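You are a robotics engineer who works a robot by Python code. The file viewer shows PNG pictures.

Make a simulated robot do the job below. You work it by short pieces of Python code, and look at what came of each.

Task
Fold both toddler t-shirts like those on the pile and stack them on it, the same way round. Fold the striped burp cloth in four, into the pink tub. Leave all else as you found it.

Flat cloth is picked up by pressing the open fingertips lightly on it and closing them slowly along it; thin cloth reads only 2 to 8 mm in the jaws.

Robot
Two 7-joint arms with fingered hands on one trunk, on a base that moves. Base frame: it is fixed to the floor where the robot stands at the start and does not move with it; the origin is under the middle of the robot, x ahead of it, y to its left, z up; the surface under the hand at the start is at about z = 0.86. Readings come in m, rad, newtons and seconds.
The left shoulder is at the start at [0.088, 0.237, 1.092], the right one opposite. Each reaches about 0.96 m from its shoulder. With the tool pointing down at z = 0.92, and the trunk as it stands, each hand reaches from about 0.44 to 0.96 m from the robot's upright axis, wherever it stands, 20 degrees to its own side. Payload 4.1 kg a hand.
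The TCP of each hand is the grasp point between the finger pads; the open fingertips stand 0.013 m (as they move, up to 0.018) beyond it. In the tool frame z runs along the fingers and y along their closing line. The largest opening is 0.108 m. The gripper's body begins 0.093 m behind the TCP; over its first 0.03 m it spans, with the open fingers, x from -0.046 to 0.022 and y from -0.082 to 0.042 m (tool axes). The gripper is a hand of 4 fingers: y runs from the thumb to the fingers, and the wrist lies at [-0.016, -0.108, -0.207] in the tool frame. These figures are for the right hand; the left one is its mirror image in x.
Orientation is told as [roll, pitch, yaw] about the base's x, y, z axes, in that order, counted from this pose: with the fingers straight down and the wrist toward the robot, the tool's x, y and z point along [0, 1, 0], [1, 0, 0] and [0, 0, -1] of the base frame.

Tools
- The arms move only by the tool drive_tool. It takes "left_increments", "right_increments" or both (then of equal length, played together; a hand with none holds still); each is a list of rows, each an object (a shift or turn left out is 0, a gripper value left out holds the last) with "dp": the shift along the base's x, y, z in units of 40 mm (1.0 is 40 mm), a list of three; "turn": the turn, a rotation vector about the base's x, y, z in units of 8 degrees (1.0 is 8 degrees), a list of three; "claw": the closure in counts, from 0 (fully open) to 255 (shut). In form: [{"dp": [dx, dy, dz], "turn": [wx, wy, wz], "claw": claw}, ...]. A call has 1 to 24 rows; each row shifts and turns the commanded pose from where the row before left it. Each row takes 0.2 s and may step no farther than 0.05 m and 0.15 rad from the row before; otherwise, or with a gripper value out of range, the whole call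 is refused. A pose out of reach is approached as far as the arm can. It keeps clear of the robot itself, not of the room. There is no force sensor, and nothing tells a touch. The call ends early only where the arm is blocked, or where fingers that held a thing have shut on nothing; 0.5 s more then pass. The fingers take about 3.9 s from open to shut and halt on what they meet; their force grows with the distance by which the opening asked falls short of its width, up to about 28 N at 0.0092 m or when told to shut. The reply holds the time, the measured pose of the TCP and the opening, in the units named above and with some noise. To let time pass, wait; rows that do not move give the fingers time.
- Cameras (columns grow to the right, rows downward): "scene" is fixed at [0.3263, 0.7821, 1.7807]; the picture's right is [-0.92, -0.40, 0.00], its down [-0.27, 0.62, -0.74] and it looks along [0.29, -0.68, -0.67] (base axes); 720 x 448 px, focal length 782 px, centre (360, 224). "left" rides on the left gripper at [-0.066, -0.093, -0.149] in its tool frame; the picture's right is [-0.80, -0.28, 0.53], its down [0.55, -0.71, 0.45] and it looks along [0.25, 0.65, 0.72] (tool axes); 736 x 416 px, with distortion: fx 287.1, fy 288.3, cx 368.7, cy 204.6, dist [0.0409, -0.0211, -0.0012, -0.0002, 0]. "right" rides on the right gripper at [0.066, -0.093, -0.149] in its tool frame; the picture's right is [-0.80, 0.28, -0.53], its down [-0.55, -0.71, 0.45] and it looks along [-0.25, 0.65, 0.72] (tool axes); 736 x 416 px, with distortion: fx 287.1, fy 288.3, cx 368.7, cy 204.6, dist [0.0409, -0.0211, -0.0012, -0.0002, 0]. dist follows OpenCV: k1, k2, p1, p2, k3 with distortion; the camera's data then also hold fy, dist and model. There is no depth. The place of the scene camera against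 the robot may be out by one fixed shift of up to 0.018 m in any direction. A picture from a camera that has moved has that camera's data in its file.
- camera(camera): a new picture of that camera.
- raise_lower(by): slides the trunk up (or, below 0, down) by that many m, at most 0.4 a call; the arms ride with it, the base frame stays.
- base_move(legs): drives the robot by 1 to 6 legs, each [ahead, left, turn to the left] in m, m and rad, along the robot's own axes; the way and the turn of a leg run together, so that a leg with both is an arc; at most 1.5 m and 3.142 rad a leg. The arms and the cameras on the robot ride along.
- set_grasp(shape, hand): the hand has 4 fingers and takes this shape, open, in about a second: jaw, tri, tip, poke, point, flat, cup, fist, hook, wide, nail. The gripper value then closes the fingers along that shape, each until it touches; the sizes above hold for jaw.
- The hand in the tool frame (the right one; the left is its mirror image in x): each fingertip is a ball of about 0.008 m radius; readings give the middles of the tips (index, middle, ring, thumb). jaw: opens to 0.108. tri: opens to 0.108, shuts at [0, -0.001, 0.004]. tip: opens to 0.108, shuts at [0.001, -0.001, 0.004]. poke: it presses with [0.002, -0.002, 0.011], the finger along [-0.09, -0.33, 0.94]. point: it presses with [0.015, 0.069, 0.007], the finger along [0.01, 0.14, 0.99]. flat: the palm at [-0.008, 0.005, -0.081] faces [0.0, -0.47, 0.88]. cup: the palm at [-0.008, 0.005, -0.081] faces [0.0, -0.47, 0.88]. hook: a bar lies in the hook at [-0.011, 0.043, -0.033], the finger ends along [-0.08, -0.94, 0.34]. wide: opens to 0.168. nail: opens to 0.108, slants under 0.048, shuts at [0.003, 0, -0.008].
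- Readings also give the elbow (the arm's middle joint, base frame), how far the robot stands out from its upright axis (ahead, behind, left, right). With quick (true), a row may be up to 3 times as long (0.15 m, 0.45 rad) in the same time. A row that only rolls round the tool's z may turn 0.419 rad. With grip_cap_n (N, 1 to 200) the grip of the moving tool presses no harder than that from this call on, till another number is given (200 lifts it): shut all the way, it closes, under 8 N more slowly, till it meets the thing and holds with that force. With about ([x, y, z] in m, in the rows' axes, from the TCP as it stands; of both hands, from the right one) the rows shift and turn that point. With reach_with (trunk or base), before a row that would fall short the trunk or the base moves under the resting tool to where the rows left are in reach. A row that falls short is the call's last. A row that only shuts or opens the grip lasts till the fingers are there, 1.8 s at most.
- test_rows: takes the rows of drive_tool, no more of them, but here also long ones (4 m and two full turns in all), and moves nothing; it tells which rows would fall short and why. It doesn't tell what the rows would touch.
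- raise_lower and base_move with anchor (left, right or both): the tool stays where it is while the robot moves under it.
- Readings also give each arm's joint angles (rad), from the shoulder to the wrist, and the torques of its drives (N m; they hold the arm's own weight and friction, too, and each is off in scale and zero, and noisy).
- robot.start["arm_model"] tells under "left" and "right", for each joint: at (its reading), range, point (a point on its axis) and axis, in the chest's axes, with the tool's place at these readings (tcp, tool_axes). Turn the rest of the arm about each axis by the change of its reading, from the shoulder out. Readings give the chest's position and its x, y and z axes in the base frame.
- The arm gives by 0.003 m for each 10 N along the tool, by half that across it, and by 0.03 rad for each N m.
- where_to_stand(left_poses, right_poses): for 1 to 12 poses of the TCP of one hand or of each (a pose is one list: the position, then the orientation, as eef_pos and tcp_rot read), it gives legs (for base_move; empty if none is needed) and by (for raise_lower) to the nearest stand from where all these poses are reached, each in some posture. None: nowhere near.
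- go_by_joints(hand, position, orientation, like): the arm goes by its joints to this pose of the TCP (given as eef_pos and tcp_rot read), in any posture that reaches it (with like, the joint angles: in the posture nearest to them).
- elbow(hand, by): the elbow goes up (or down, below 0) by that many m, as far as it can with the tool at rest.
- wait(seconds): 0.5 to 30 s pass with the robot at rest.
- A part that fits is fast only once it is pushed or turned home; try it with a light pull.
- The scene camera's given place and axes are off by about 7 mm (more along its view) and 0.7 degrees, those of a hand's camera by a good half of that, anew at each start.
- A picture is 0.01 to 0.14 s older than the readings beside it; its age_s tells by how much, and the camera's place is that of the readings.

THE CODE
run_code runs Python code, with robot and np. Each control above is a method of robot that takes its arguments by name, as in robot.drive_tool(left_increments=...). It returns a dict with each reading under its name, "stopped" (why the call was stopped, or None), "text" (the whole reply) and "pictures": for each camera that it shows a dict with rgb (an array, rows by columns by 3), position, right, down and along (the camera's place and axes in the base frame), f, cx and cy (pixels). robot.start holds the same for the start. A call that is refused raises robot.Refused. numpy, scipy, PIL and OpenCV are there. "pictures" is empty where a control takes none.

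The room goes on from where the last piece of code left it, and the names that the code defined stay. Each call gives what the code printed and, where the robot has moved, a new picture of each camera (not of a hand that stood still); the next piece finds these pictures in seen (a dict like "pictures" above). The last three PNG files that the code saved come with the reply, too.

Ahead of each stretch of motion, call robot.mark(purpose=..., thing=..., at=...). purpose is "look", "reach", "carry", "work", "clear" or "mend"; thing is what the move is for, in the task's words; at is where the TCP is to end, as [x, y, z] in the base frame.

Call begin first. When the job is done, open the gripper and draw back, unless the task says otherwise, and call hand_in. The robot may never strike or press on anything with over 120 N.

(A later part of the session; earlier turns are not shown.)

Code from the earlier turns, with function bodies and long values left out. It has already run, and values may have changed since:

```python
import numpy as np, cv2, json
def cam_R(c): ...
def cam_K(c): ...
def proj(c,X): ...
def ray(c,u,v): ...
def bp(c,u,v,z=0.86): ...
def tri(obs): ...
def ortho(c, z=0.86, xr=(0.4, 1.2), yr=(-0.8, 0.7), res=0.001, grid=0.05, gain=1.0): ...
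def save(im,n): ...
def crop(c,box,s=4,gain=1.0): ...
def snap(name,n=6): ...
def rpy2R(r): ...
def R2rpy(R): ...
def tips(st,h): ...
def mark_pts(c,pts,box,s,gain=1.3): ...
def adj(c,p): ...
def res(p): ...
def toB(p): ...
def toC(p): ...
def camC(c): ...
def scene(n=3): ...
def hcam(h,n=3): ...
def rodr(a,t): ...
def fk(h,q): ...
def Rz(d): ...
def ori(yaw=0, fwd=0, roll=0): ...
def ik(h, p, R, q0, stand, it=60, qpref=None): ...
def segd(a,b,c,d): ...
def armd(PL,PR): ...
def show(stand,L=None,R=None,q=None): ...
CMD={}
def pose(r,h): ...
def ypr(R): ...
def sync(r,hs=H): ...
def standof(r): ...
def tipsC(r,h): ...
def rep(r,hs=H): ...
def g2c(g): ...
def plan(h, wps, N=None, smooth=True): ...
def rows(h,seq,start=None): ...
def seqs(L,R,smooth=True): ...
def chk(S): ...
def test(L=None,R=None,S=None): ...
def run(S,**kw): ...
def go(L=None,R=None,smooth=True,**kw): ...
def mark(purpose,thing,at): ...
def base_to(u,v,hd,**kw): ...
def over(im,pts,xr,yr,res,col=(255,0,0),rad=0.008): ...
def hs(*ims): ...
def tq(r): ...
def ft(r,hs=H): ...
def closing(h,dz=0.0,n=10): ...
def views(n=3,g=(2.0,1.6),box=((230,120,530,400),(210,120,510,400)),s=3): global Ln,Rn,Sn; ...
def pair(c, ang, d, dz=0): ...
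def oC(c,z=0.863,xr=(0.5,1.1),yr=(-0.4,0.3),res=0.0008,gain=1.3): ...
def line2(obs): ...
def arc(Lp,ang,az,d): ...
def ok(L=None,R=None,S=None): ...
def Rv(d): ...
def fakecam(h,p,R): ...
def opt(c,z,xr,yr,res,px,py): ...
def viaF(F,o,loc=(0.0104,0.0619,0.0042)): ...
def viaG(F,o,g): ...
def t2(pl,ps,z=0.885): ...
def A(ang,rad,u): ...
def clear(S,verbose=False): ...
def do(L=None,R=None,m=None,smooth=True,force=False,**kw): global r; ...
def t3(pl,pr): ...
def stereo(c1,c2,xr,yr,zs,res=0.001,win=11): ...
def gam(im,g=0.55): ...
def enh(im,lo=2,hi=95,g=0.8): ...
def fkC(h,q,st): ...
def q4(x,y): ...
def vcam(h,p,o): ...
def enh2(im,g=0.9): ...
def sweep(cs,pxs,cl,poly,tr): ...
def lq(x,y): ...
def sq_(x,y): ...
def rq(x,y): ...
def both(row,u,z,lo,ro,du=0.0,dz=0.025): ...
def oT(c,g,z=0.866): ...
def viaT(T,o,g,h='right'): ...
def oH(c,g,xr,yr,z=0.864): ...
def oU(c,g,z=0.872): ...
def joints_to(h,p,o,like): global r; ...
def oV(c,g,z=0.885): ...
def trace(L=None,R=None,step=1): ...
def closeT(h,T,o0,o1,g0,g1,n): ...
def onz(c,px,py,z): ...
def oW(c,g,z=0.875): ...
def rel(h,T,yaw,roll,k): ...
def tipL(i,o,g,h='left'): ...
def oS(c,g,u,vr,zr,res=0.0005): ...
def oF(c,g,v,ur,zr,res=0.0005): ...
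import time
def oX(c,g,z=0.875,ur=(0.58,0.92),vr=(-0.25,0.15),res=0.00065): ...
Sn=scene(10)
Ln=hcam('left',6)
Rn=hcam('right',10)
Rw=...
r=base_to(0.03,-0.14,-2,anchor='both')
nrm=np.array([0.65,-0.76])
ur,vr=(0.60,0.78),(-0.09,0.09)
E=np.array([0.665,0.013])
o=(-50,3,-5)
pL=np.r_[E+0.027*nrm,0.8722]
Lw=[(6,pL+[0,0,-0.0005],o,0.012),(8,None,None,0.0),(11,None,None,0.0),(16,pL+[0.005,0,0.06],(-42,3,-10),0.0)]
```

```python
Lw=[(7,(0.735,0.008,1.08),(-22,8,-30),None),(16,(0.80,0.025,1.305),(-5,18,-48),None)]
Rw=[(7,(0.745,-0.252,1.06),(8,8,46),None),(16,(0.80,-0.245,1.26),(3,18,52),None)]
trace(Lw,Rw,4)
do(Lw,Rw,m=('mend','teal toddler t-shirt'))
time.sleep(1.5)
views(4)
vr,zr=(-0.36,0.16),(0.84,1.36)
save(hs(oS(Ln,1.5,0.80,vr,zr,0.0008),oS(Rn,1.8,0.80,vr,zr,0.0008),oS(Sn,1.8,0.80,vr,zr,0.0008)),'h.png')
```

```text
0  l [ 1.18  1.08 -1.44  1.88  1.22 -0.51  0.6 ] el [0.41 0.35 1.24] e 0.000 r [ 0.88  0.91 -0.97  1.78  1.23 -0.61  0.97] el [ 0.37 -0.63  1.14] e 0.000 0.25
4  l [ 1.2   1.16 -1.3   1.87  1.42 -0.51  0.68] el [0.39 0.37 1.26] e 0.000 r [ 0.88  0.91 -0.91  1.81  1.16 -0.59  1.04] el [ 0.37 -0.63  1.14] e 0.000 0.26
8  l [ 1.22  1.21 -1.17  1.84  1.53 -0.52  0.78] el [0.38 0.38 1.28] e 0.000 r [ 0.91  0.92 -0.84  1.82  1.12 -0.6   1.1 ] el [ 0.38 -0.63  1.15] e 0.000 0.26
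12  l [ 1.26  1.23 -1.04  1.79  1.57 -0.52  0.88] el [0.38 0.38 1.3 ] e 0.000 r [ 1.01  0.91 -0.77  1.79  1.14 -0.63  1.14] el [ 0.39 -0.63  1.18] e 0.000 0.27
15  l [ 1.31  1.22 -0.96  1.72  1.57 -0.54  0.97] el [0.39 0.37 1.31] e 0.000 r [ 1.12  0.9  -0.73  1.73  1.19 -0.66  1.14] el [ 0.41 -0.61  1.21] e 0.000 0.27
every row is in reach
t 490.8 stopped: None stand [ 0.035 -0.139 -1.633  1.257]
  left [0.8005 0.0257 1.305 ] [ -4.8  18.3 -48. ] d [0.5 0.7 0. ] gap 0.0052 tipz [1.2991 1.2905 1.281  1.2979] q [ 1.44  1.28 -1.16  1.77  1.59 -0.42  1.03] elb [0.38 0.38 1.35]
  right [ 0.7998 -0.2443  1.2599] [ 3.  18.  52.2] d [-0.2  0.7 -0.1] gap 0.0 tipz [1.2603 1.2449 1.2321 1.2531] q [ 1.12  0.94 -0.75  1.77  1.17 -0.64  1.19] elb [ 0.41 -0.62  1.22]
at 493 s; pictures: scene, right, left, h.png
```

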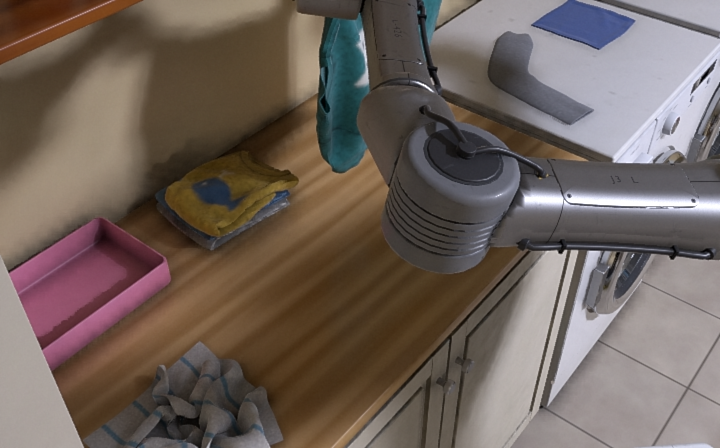

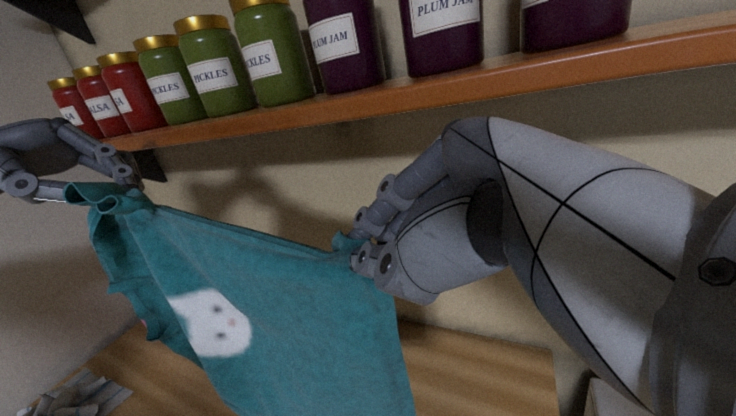

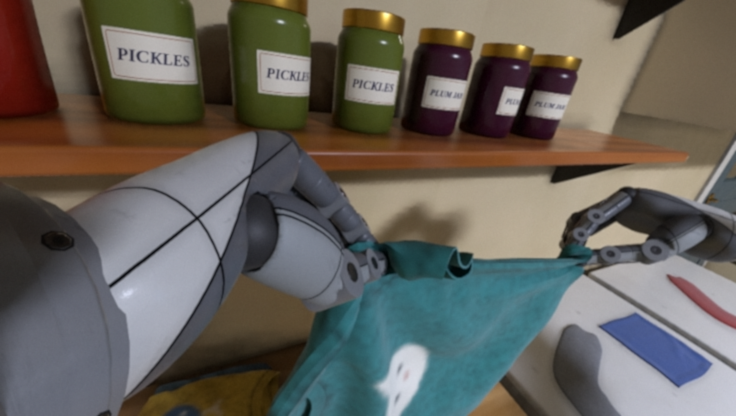

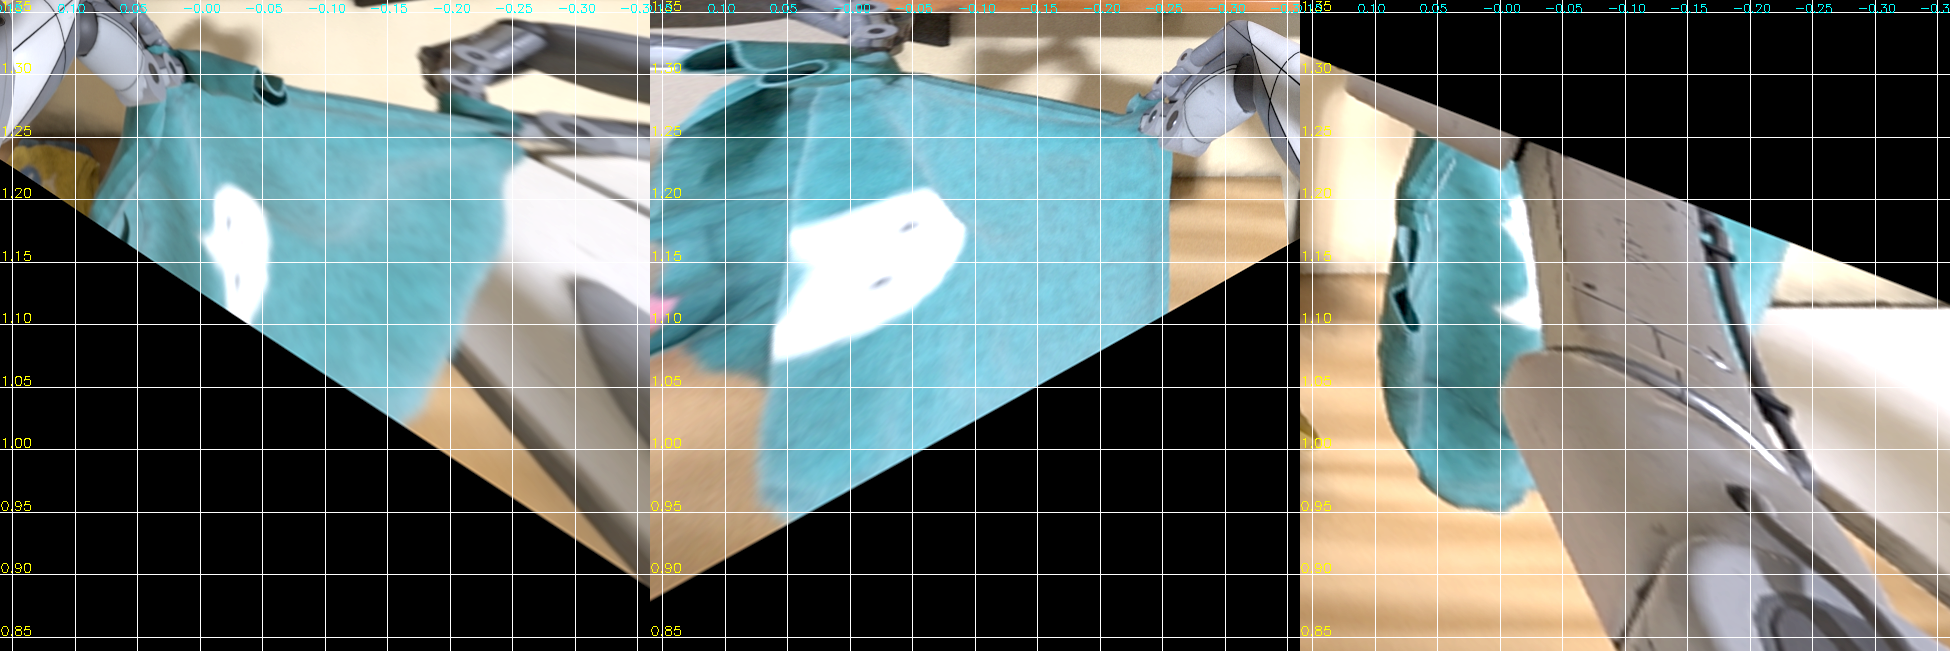

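```python
save(hs(gam(crop(Ln,(250,220,620,416),2.6,1.3),0.8),gam(crop(Rn,(50,170,420,416),2.4,1.6),0.8)),'h.png')
save(enh2(crop(Sn,(300,0,450,185),5,2.0)),'s.png')
print(np.round(Ln['position'],3),np.round(Rn['position'],3))
for nm,a,b in [('eye1',(402,374),(216,310)),('eye2',(396,394),(219,335)),('nose',(412,376),(231,323))]:
    X,e=tri([(Ln,*a),(Rn,*b)]); print(nm,X.round(3),e)
```

```text
[0.672 0.103 1.418] [ 0.673 -0.328  1.369]
eye1 [ 0.805 -0.031  1.167] [array([-0.7, -2.6]), array([-1.1,  1.9])]
eye2 [ 0.8   -0.028  1.139] [array([0.7, 2.2]), array([ 1. , -1.7])]
nose [ 0.806 -0.047  1.152] [array([-0.2, -0.9]), array([-0.3,  0.7])]
at 493 s; pictures: h.png, s.png
```

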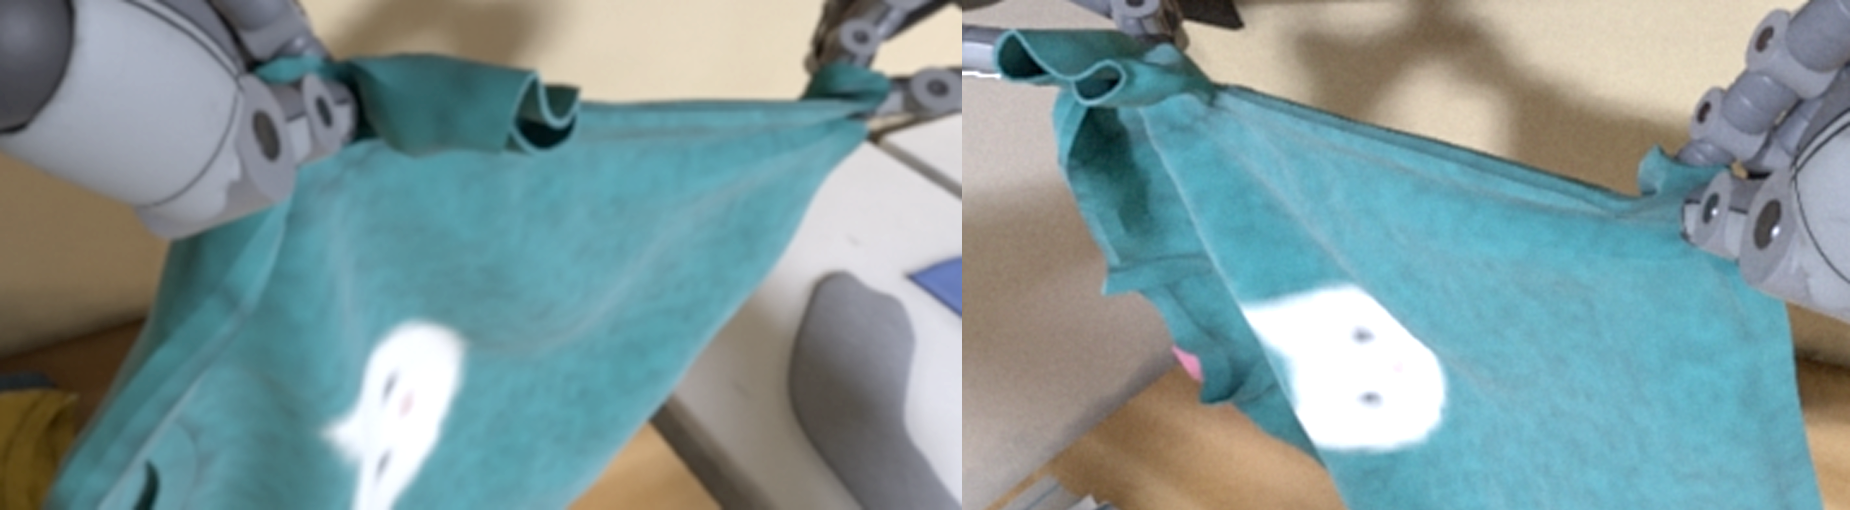

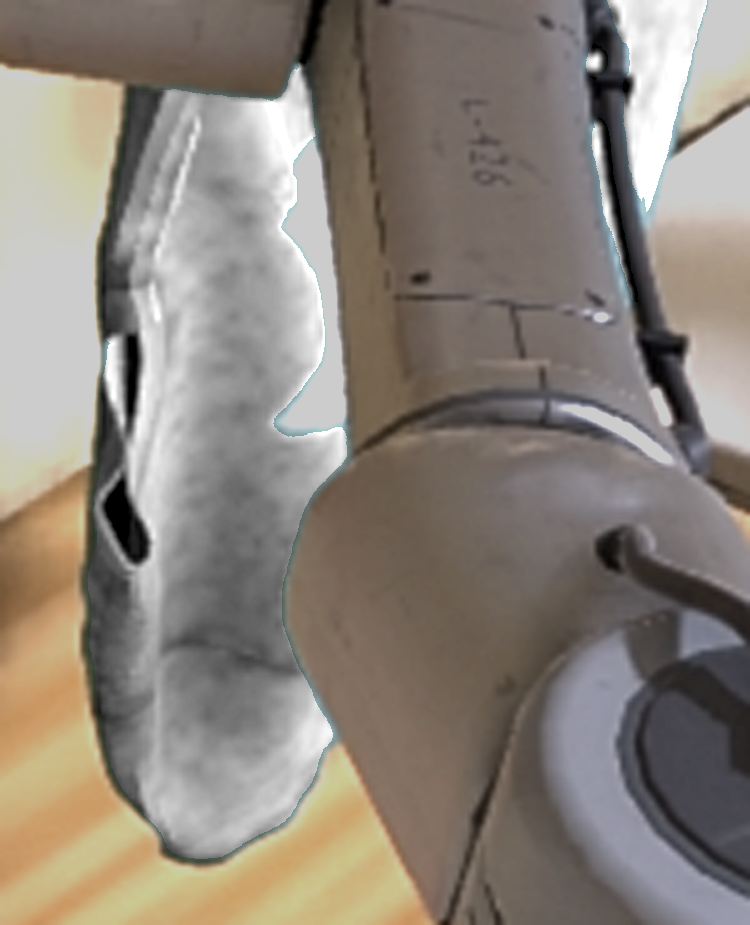

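```python
def LR(n,u,z,p,dz=0.022,vl=0.002,vr=-0.266,du=0.0):
    return (n,(u+du,vl,z+dz),(-4,p,-48),None),(n,(u,vr,z),(3,p,52),None)
W=[LR(7,0.872,1.215,35),LR(9,0.868,1.205,35),LR(12,0.84,1.165,32),LR(18,0.755,1.08,28),LR(25,0.655,0.98,24),LR(30,0.592,0.925,15,dz=0.028)]
Lw=[w[0] for w in W]; Rw=[w[1] for w in W]
trace(Lw,Rw,5); print(clear(seqs(Lw,Rw)))
# highest hand points near the shelf
for h,w in(('left',Lw[0]),('right',Rw[0])):
    sx=1 if h=='right' else -1
    P=np.array([[sx*x,y,z] for x in(-0.051,0.025) for y in (-0.07,0.05) for z in(-0.14,-0.05)])@ori(*w[2]).T+w[1]; print(h,P[P[:,2]>1.28].round(3))
```

```text
0  l [ 1.4   1.21 -1.15  1.68  1.58 -0.39  0.96] el [0.39 0.37 1.33] e 0.000 r [ 1.13  0.9  -0.77  1.66  1.21 -0.58  1.07] el [ 0.41 -0.61  1.21] e 0.000 0.27
5  l [ 1.22  1.05 -1.07  1.55  1.22 -0.18  1.  ] el [0.42 0.34 1.26] e 0.000 r [ 1.09  0.82 -0.78  1.48  1.32 -0.34  0.71] el [ 0.42 -0.59  1.19] e 0.000 0.27
10  l [ 1.04  1.   -0.92  1.62  1.02 -0.22  1.06] el [0.41 0.35 1.2 ] e 0.000 r [ 0.97  0.8  -0.74  1.55  1.2  -0.32  0.75] el [ 0.41 -0.6   1.15] e 0.000 0.27
15  l [ 0.76  0.98 -0.74  1.82  0.78 -0.33  1.17] el [0.36 0.37 1.13] e 0.000 r [ 0.73  0.79 -0.65  1.76  0.93 -0.38  0.92] el [ 0.35 -0.61  1.08] e 0.000 0.27
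20  l [ 0.49  0.95 -0.65  1.99  0.6  -0.38  1.22] el [0.3  0.38 1.07] e 0.000 r [ 0.49  0.77 -0.6   1.93  0.76 -0.41  0.98] el [ 0.29 -0.62  1.02] e 0.000 0.27
25  l [ 0.28  0.92 -0.62  2.1   0.48 -0.4   1.24] el [0.24 0.38 1.03] e 0.000 r [ 0.29  0.75 -0.61  2.03  0.64 -0.41  1.  ] el [ 0.22 -0.63  0.99] e 0.000 0.27
29  l [ 0.18  0.94 -0.64  2.18  0.46 -0.45  1.28] el [0.2  0.39 1.03] e 0.000 r [ 0.19  0.77 -0.63  2.1   0.61 -0.46  1.05] el [ 0.18 -0.63  0.98] e 0.000 0.27
every row is in reach
['left tcp shelf row 5']
left [[0.891 0.139 1.311]
 [0.757 0.098 1.289]
 [0.855 0.091 1.358]
 [0.885 0.022 1.308]]
right [[ 0.894 -0.407  1.281]
 [ 0.857 -0.362  1.33 ]
 [ 0.885 -0.289  1.285]]
at 493 s; pictures: scene
```

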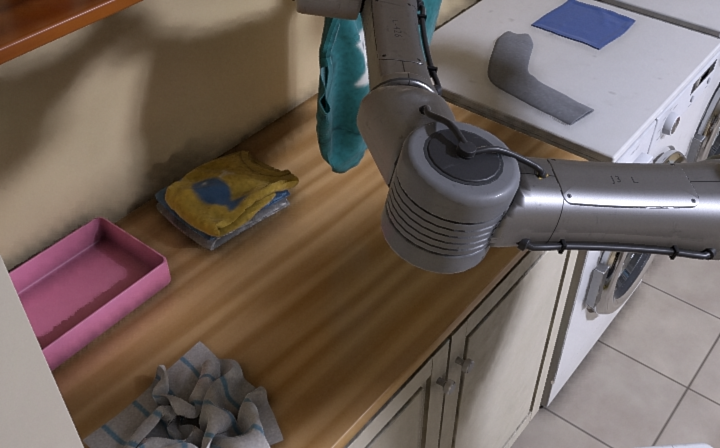

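```python
W=[LR(7,0.857,1.21,30),LR(9,0.855,1.20,30),LR(12,0.83,1.163,29),LR(18,0.748,1.08,27),LR(25,0.65,0.98,23),LR(30,0.59,0.925,15,dz=0.028)]
Lw=[w[0] for w in W]; Rw=[w[1] for w in W]
do(Lw,Rw,m=('work','teal toddler t-shirt'))
views(5)
ur,vr=(0.52,0.92),(-0.34,0.14)
save(hs(oX(Ln,1.6,0.866,ur,vr,0.00075),oX(Rn,2.0,0.866,ur,vr,0.00075),oX(Sn,1.6,0.866,ur,vr,0.00075)),'s.png')
save(hs(enh2(crop(Ln,(180,100,640,340),2.1,1.5)),enh2(crop(Rn,(70,100,530,340),2.1,2.0))),'h.png')
```

```text
t 499.8 stopped: None stand [ 0.035 -0.139 -1.633  1.256]
  left [0.5899 0.002  0.953 ] [ -4.   15.2 -48.1] d [-0.1 -0.  -0. ] gap 0.0052 tipz [0.9464 0.9379 0.9283 0.9473] q [ 0.19  0.98 -0.68  2.19  0.37 -0.42  1.39] elb [0.21 0.4  1.04]
  right [ 0.5887 -0.2654  0.9258] [ 3.3 15.  52.1] d [-1.3  0.6  0.8] gap 0.0 tipz [0.9261 0.9103 0.8977 0.919 ] q [ 0.18  0.79 -0.64  2.12  0.59 -0.45  1.08] elb [ 0.18 -0.64  0.98]
at 500 s; pictures: scene, right, left, s.png, h.png
```

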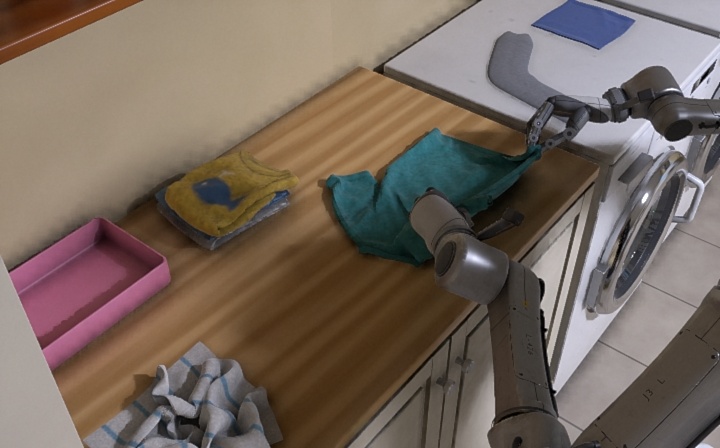

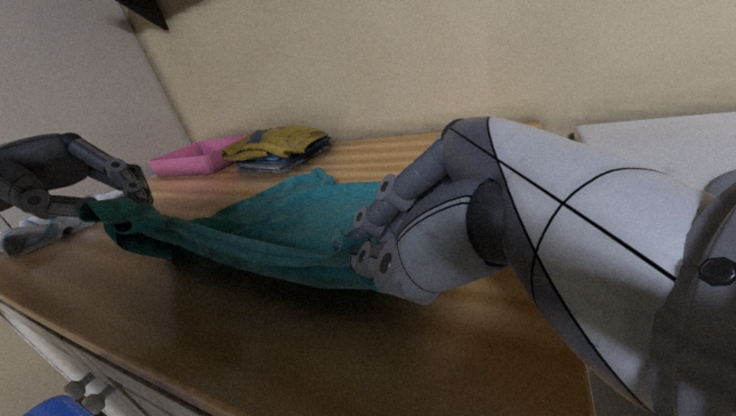

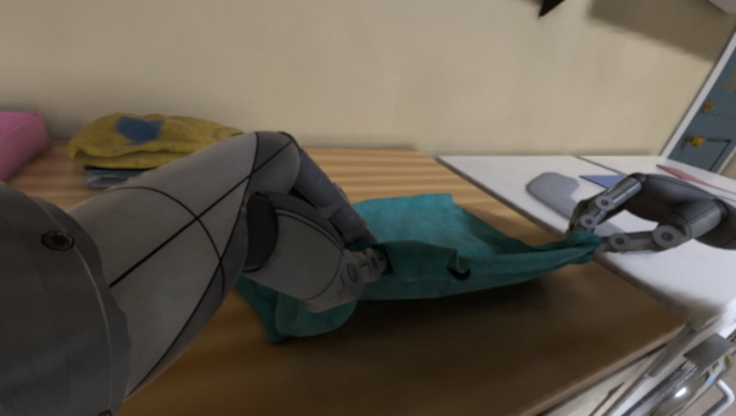

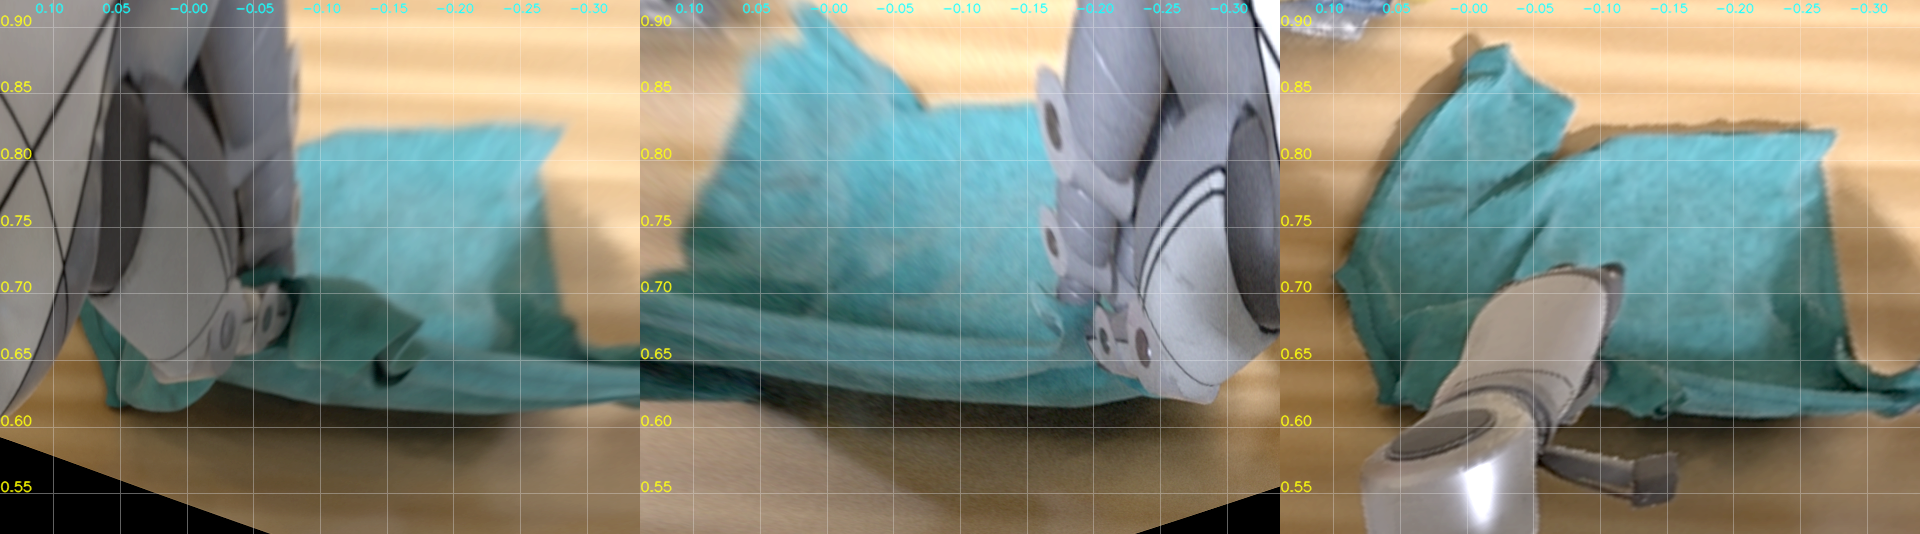

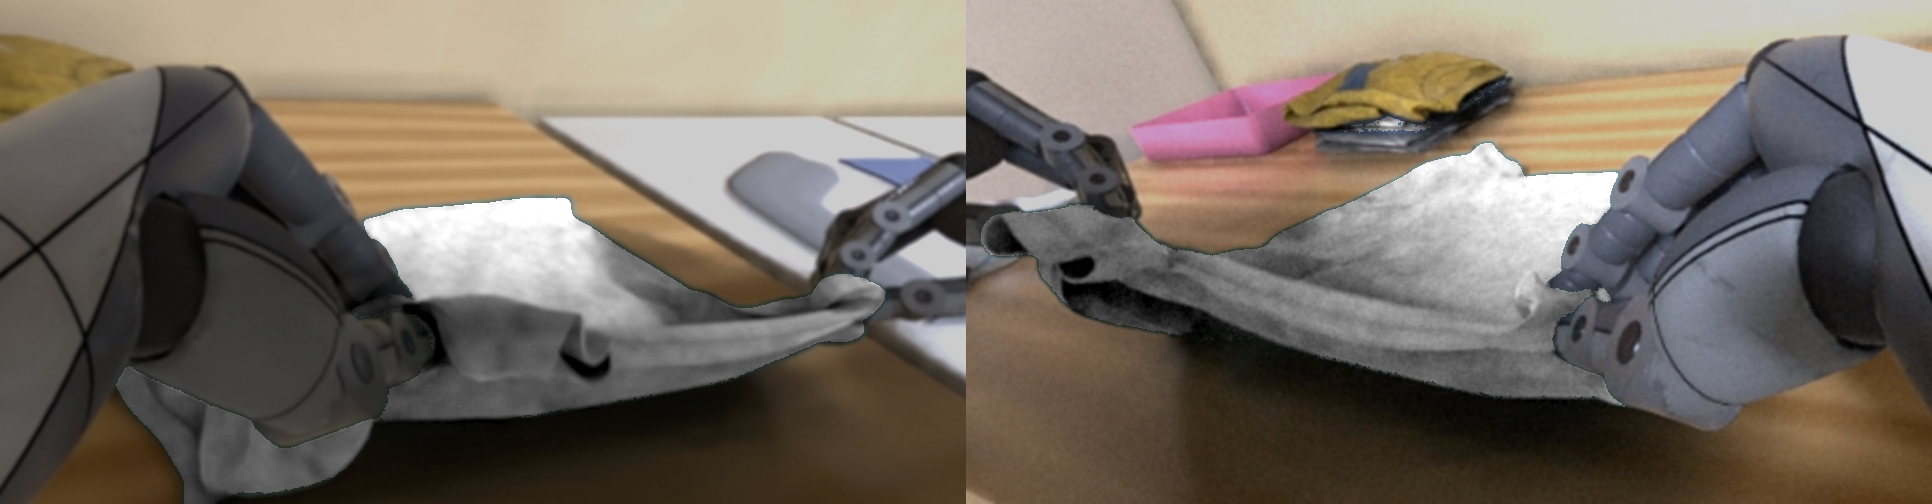

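```python
Sn=scene(10)
save(hs(enh2(oX(Sn,1.6,0.866,(0.56,0.92),(-0.34,0.14),0.0004))),'s.png')
save(hs(enh2(crop(Ln,(230,250,400,360),6,1.5)),enh2(crop(Rn,(70,180,220,290),6,2.0))),'h.png')
for a,b in [((272,342),(365,254)),]:
    print(tri([(Ln,*a),(Sn,*b)]))
```

```text
(array([0.7227521 , 0.04324417, 0.77443469]), [array([ -0.2, -30.2]), array([10.4, 15.3])])
at 500 s; pictures: s.png, h.png
```

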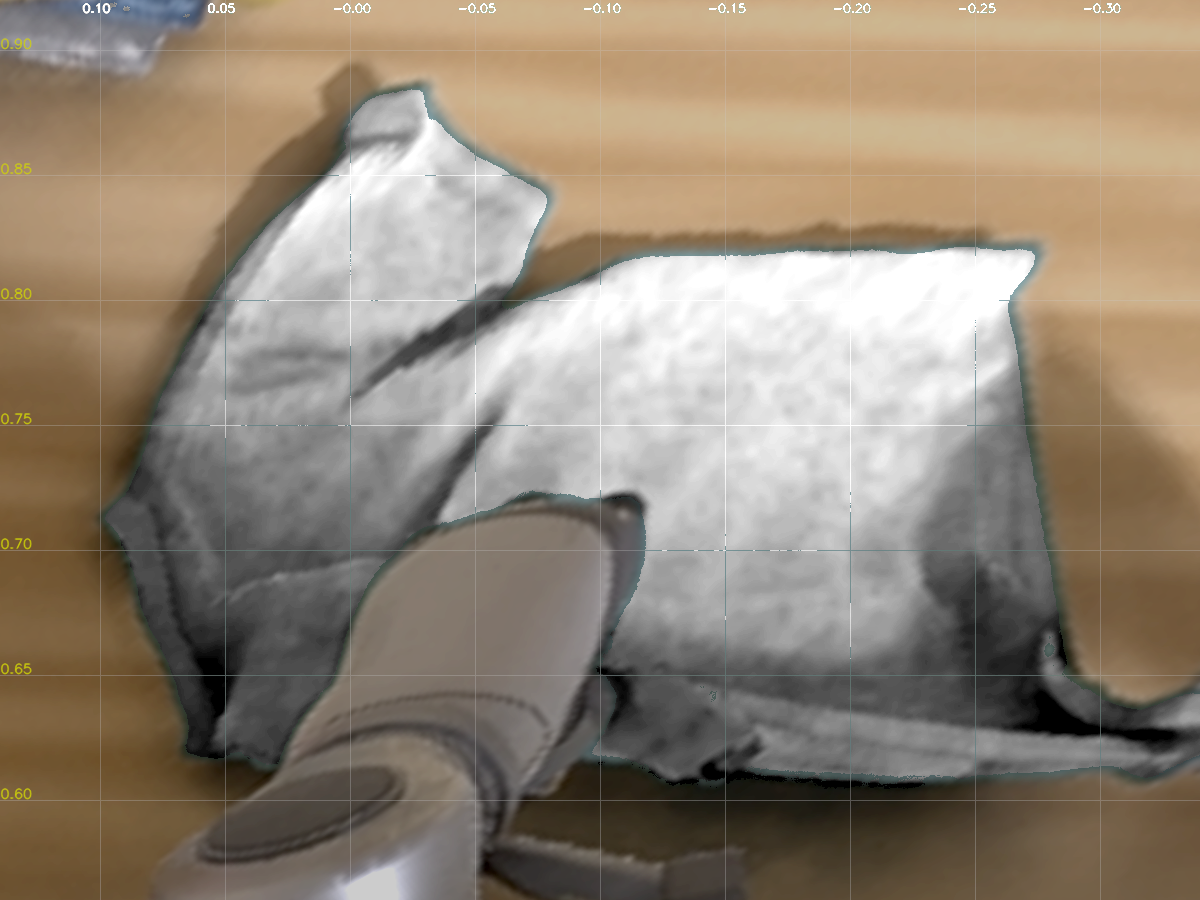

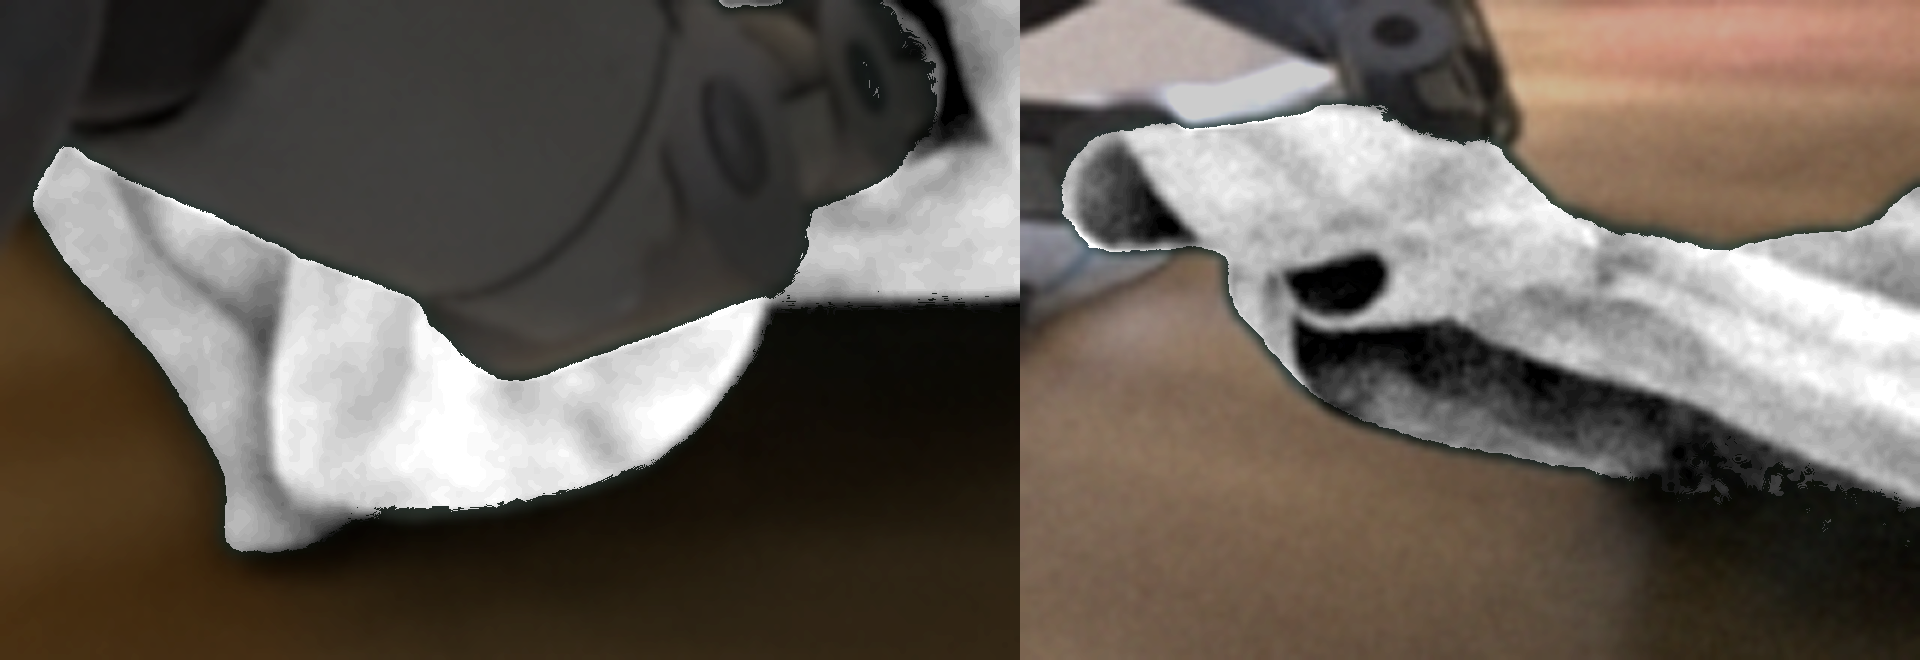

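```python
Lw=[(4,(0.548,0.004,0.915),(0,20,-46),None),(8,(0.512,0.002,0.897),(5,24,-42),None)]
Rw=[(4,(0.567,-0.264,0.905),(3,18,50),None),(8,(0.552,-0.263,0.895),(3,20,48),None)]
do(Lw,Rw,m=('work','teal toddler t-shirt'))
views(5); Sn=scene(10)
save(hs(enh2(oX(Sn,1.6,0.866,(0.48,0.92),(-0.34,0.14),0.0004))),'s.png')
save(hs(enh2(crop(Ln,(180,100,640,340),2.1,1.5)),enh2(crop(Rn,(70,100,530,340),2.1,2.0))),'h.png')
```

```text
t 502.6 stopped: None stand [ 0.035 -0.139 -1.633  1.256]
  left [0.512  0.0017 0.8966] [  4.8  24.2 -41.8] d [ 0.  -0.3 -0.4] gap 0.005 tipz [0.8915 0.884  0.8734 0.8903] q [-0.23  0.64 -0.56  2.26 -0.14 -0.48  1.24] elb [0.06 0.31 0.94]
  right [ 0.551  -0.2623  0.8955] [ 2.9 19.6 48.2] d [-1.   0.7  0.5] gap 0.0 tipz [0.8934 0.8809 0.8685 0.8877] q [ 0.02  0.7  -0.62  2.15  0.4  -0.43  1.01] elb [ 0.13 -0.61  0.95]
at 503 s; pictures: scene, right, left, s.png, h.png
```

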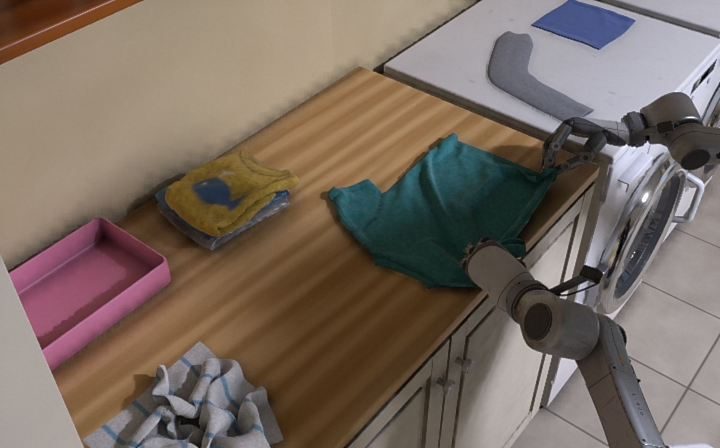

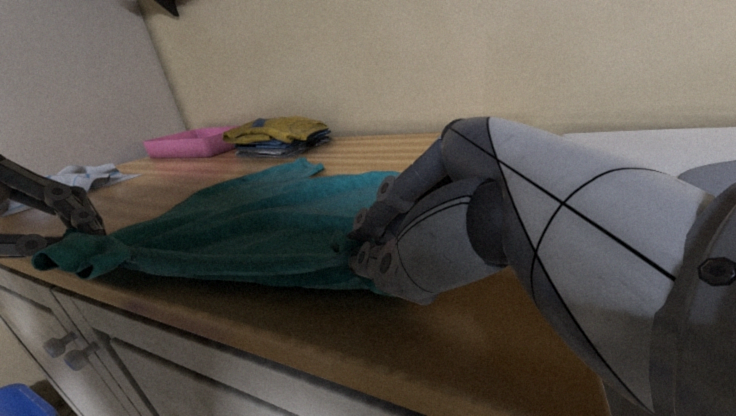

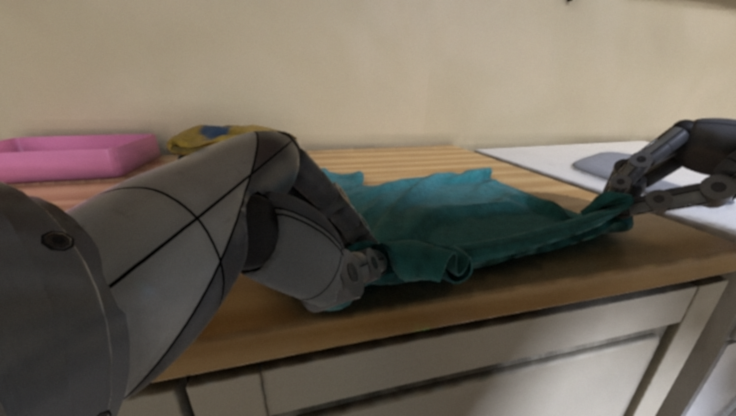

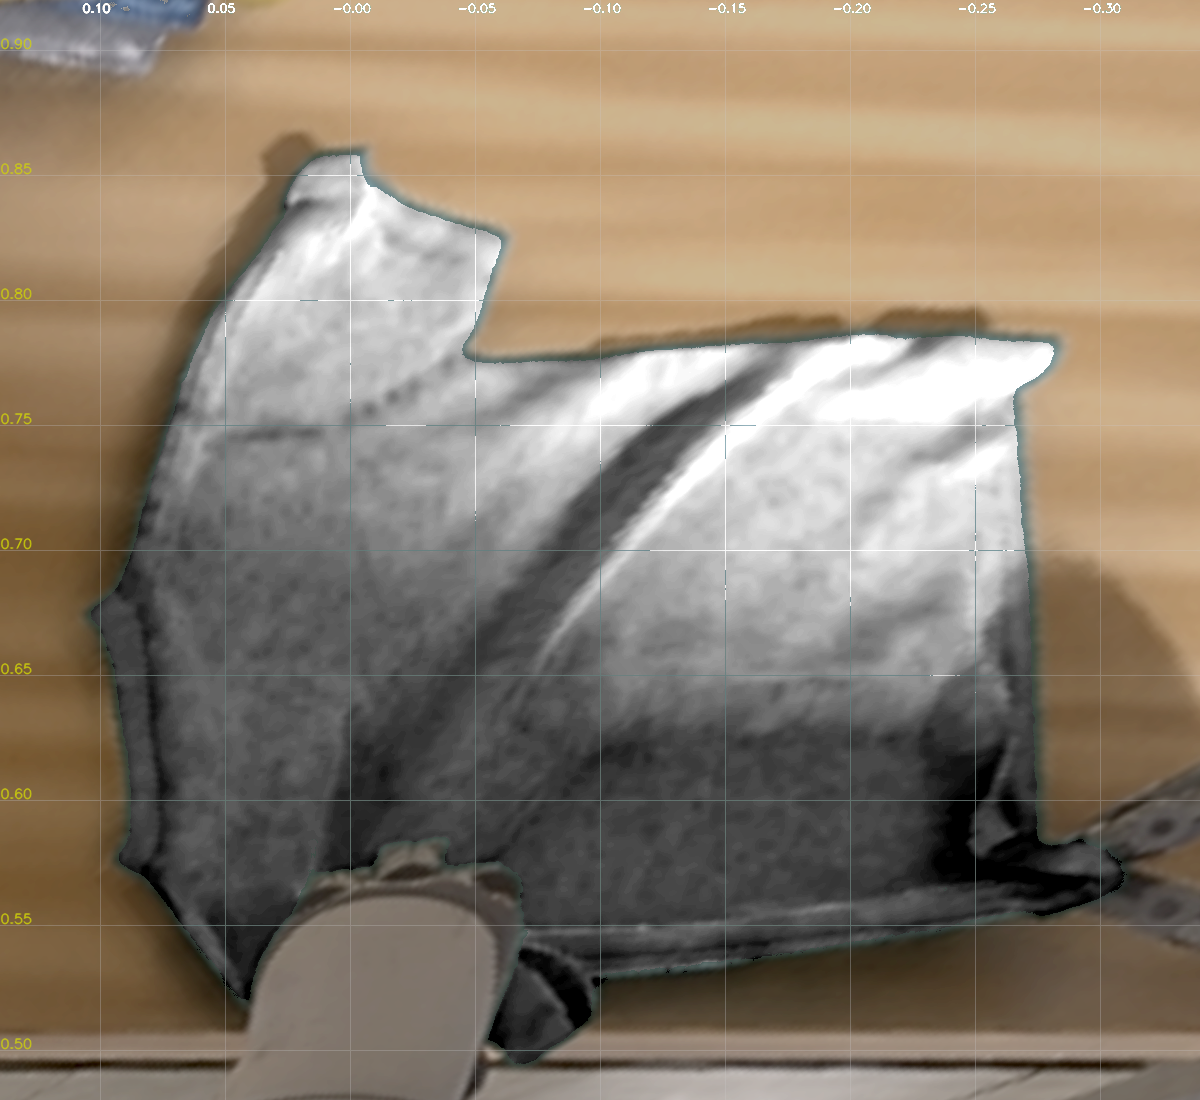

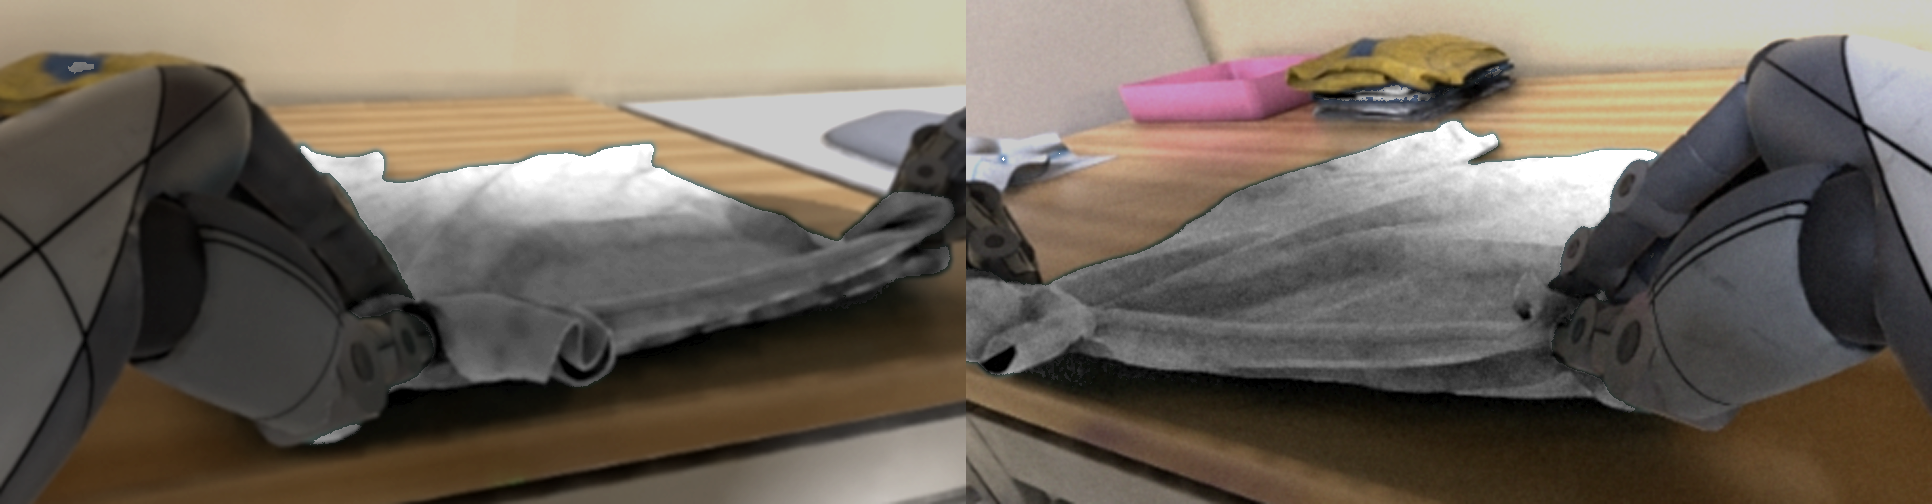

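```python
Lw=[(4,(0.535,0.002,0.932),(3,10,-42),None),(8,(0.578,0.002,0.93),(0,-8,-42),None),(12,(0.612,0.002,0.90),(0,-25,-40),None)]
Rw=[(4,(0.558,-0.263,0.912),(3,8,46),None),(8,(0.578,-0.264,0.912),(2,-8,44),None),(12,(0.596,-0.264,0.897),(0,-25,42),None)]
trace(Lw,Rw,4)
do(Lw,Rw,m=('work','teal toddler t-shirt'))
views(5); Sn=scene(10)
ur,vr=(0.48,0.88),(-0.34,0.14)
save(hs(enh2(oX(Sn,1.6,0.87,ur,vr,0.00075)),enh2(oX(Ln,1.6,0.87,ur,vr,0.00075)),enh2(oX(Rn,2,0.87,ur,vr,0.00075))),'s.png')
save(hs(enh2(crop(Ln,(180,100,640,400),2.1,1.5)),enh2(crop(Rn,(70,100,530,400),2.1,2.0))),'h.png')
```

```text
0  l [-0.16  0.7  -0.58  2.29 -0.06 -0.58  1.3 ] el [0.08 0.33 0.95] e 0.000 r [ 0.06  0.72 -0.63  2.16  0.42 -0.5   1.05] el [ 0.14 -0.62  0.96] e 0.000 0.27
4  l [ 0.11  0.9  -0.64  2.34  0.32 -0.8   1.44] el [0.18 0.38 1.01] e 0.000 r [ 0.21  0.79 -0.66  2.2   0.57 -0.74  1.21] el [ 0.19 -0.64  0.99] e 0.000 0.27
8  l [ 0.42  1.01 -0.74  2.19  0.83 -0.88  1.44] el [0.27 0.39 1.07] e 0.000 r [ 0.42  0.84 -0.72  2.13  0.84 -0.94  1.32] el [ 0.26 -0.64  1.03] e 0.000 0.27
11  l [ 0.59  0.97 -0.82  2.    1.13 -0.97  1.36] el [0.32 0.38 1.09] e 0.000 r [ 0.55  0.83 -0.76  2.01  1.06 -1.06  1.35] el [ 0.3  -0.64  1.05] e 0.000 0.27
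every row is in reach
t 505.6 stopped: None stand [ 0.035 -0.139 -1.633  1.256]
  left [0.6123 0.0015 0.9009] [  0.1 -25.  -40.2] d [ 0.3 -0.5  0.9] gap 0.0052 tipz [0.8846 0.8808 0.8742 0.8959] q [ 0.55  0.96 -0.77  2.03  1.1  -1.01  1.37] elb [0.32 0.38 1.08]
  right [ 0.596  -0.2625  0.8981] [  0.4 -24.9  42.3] d [0.  1.5 1.1] gap 0.0 tipz [0.8876 0.8798 0.8735 0.8917] q [ 0.5   0.8  -0.69  2.04  1.04 -1.12  1.33] elb [ 0.29 -0.63  1.03]
at 506 s; pictures: scene, right, left, s.png, h.png
```

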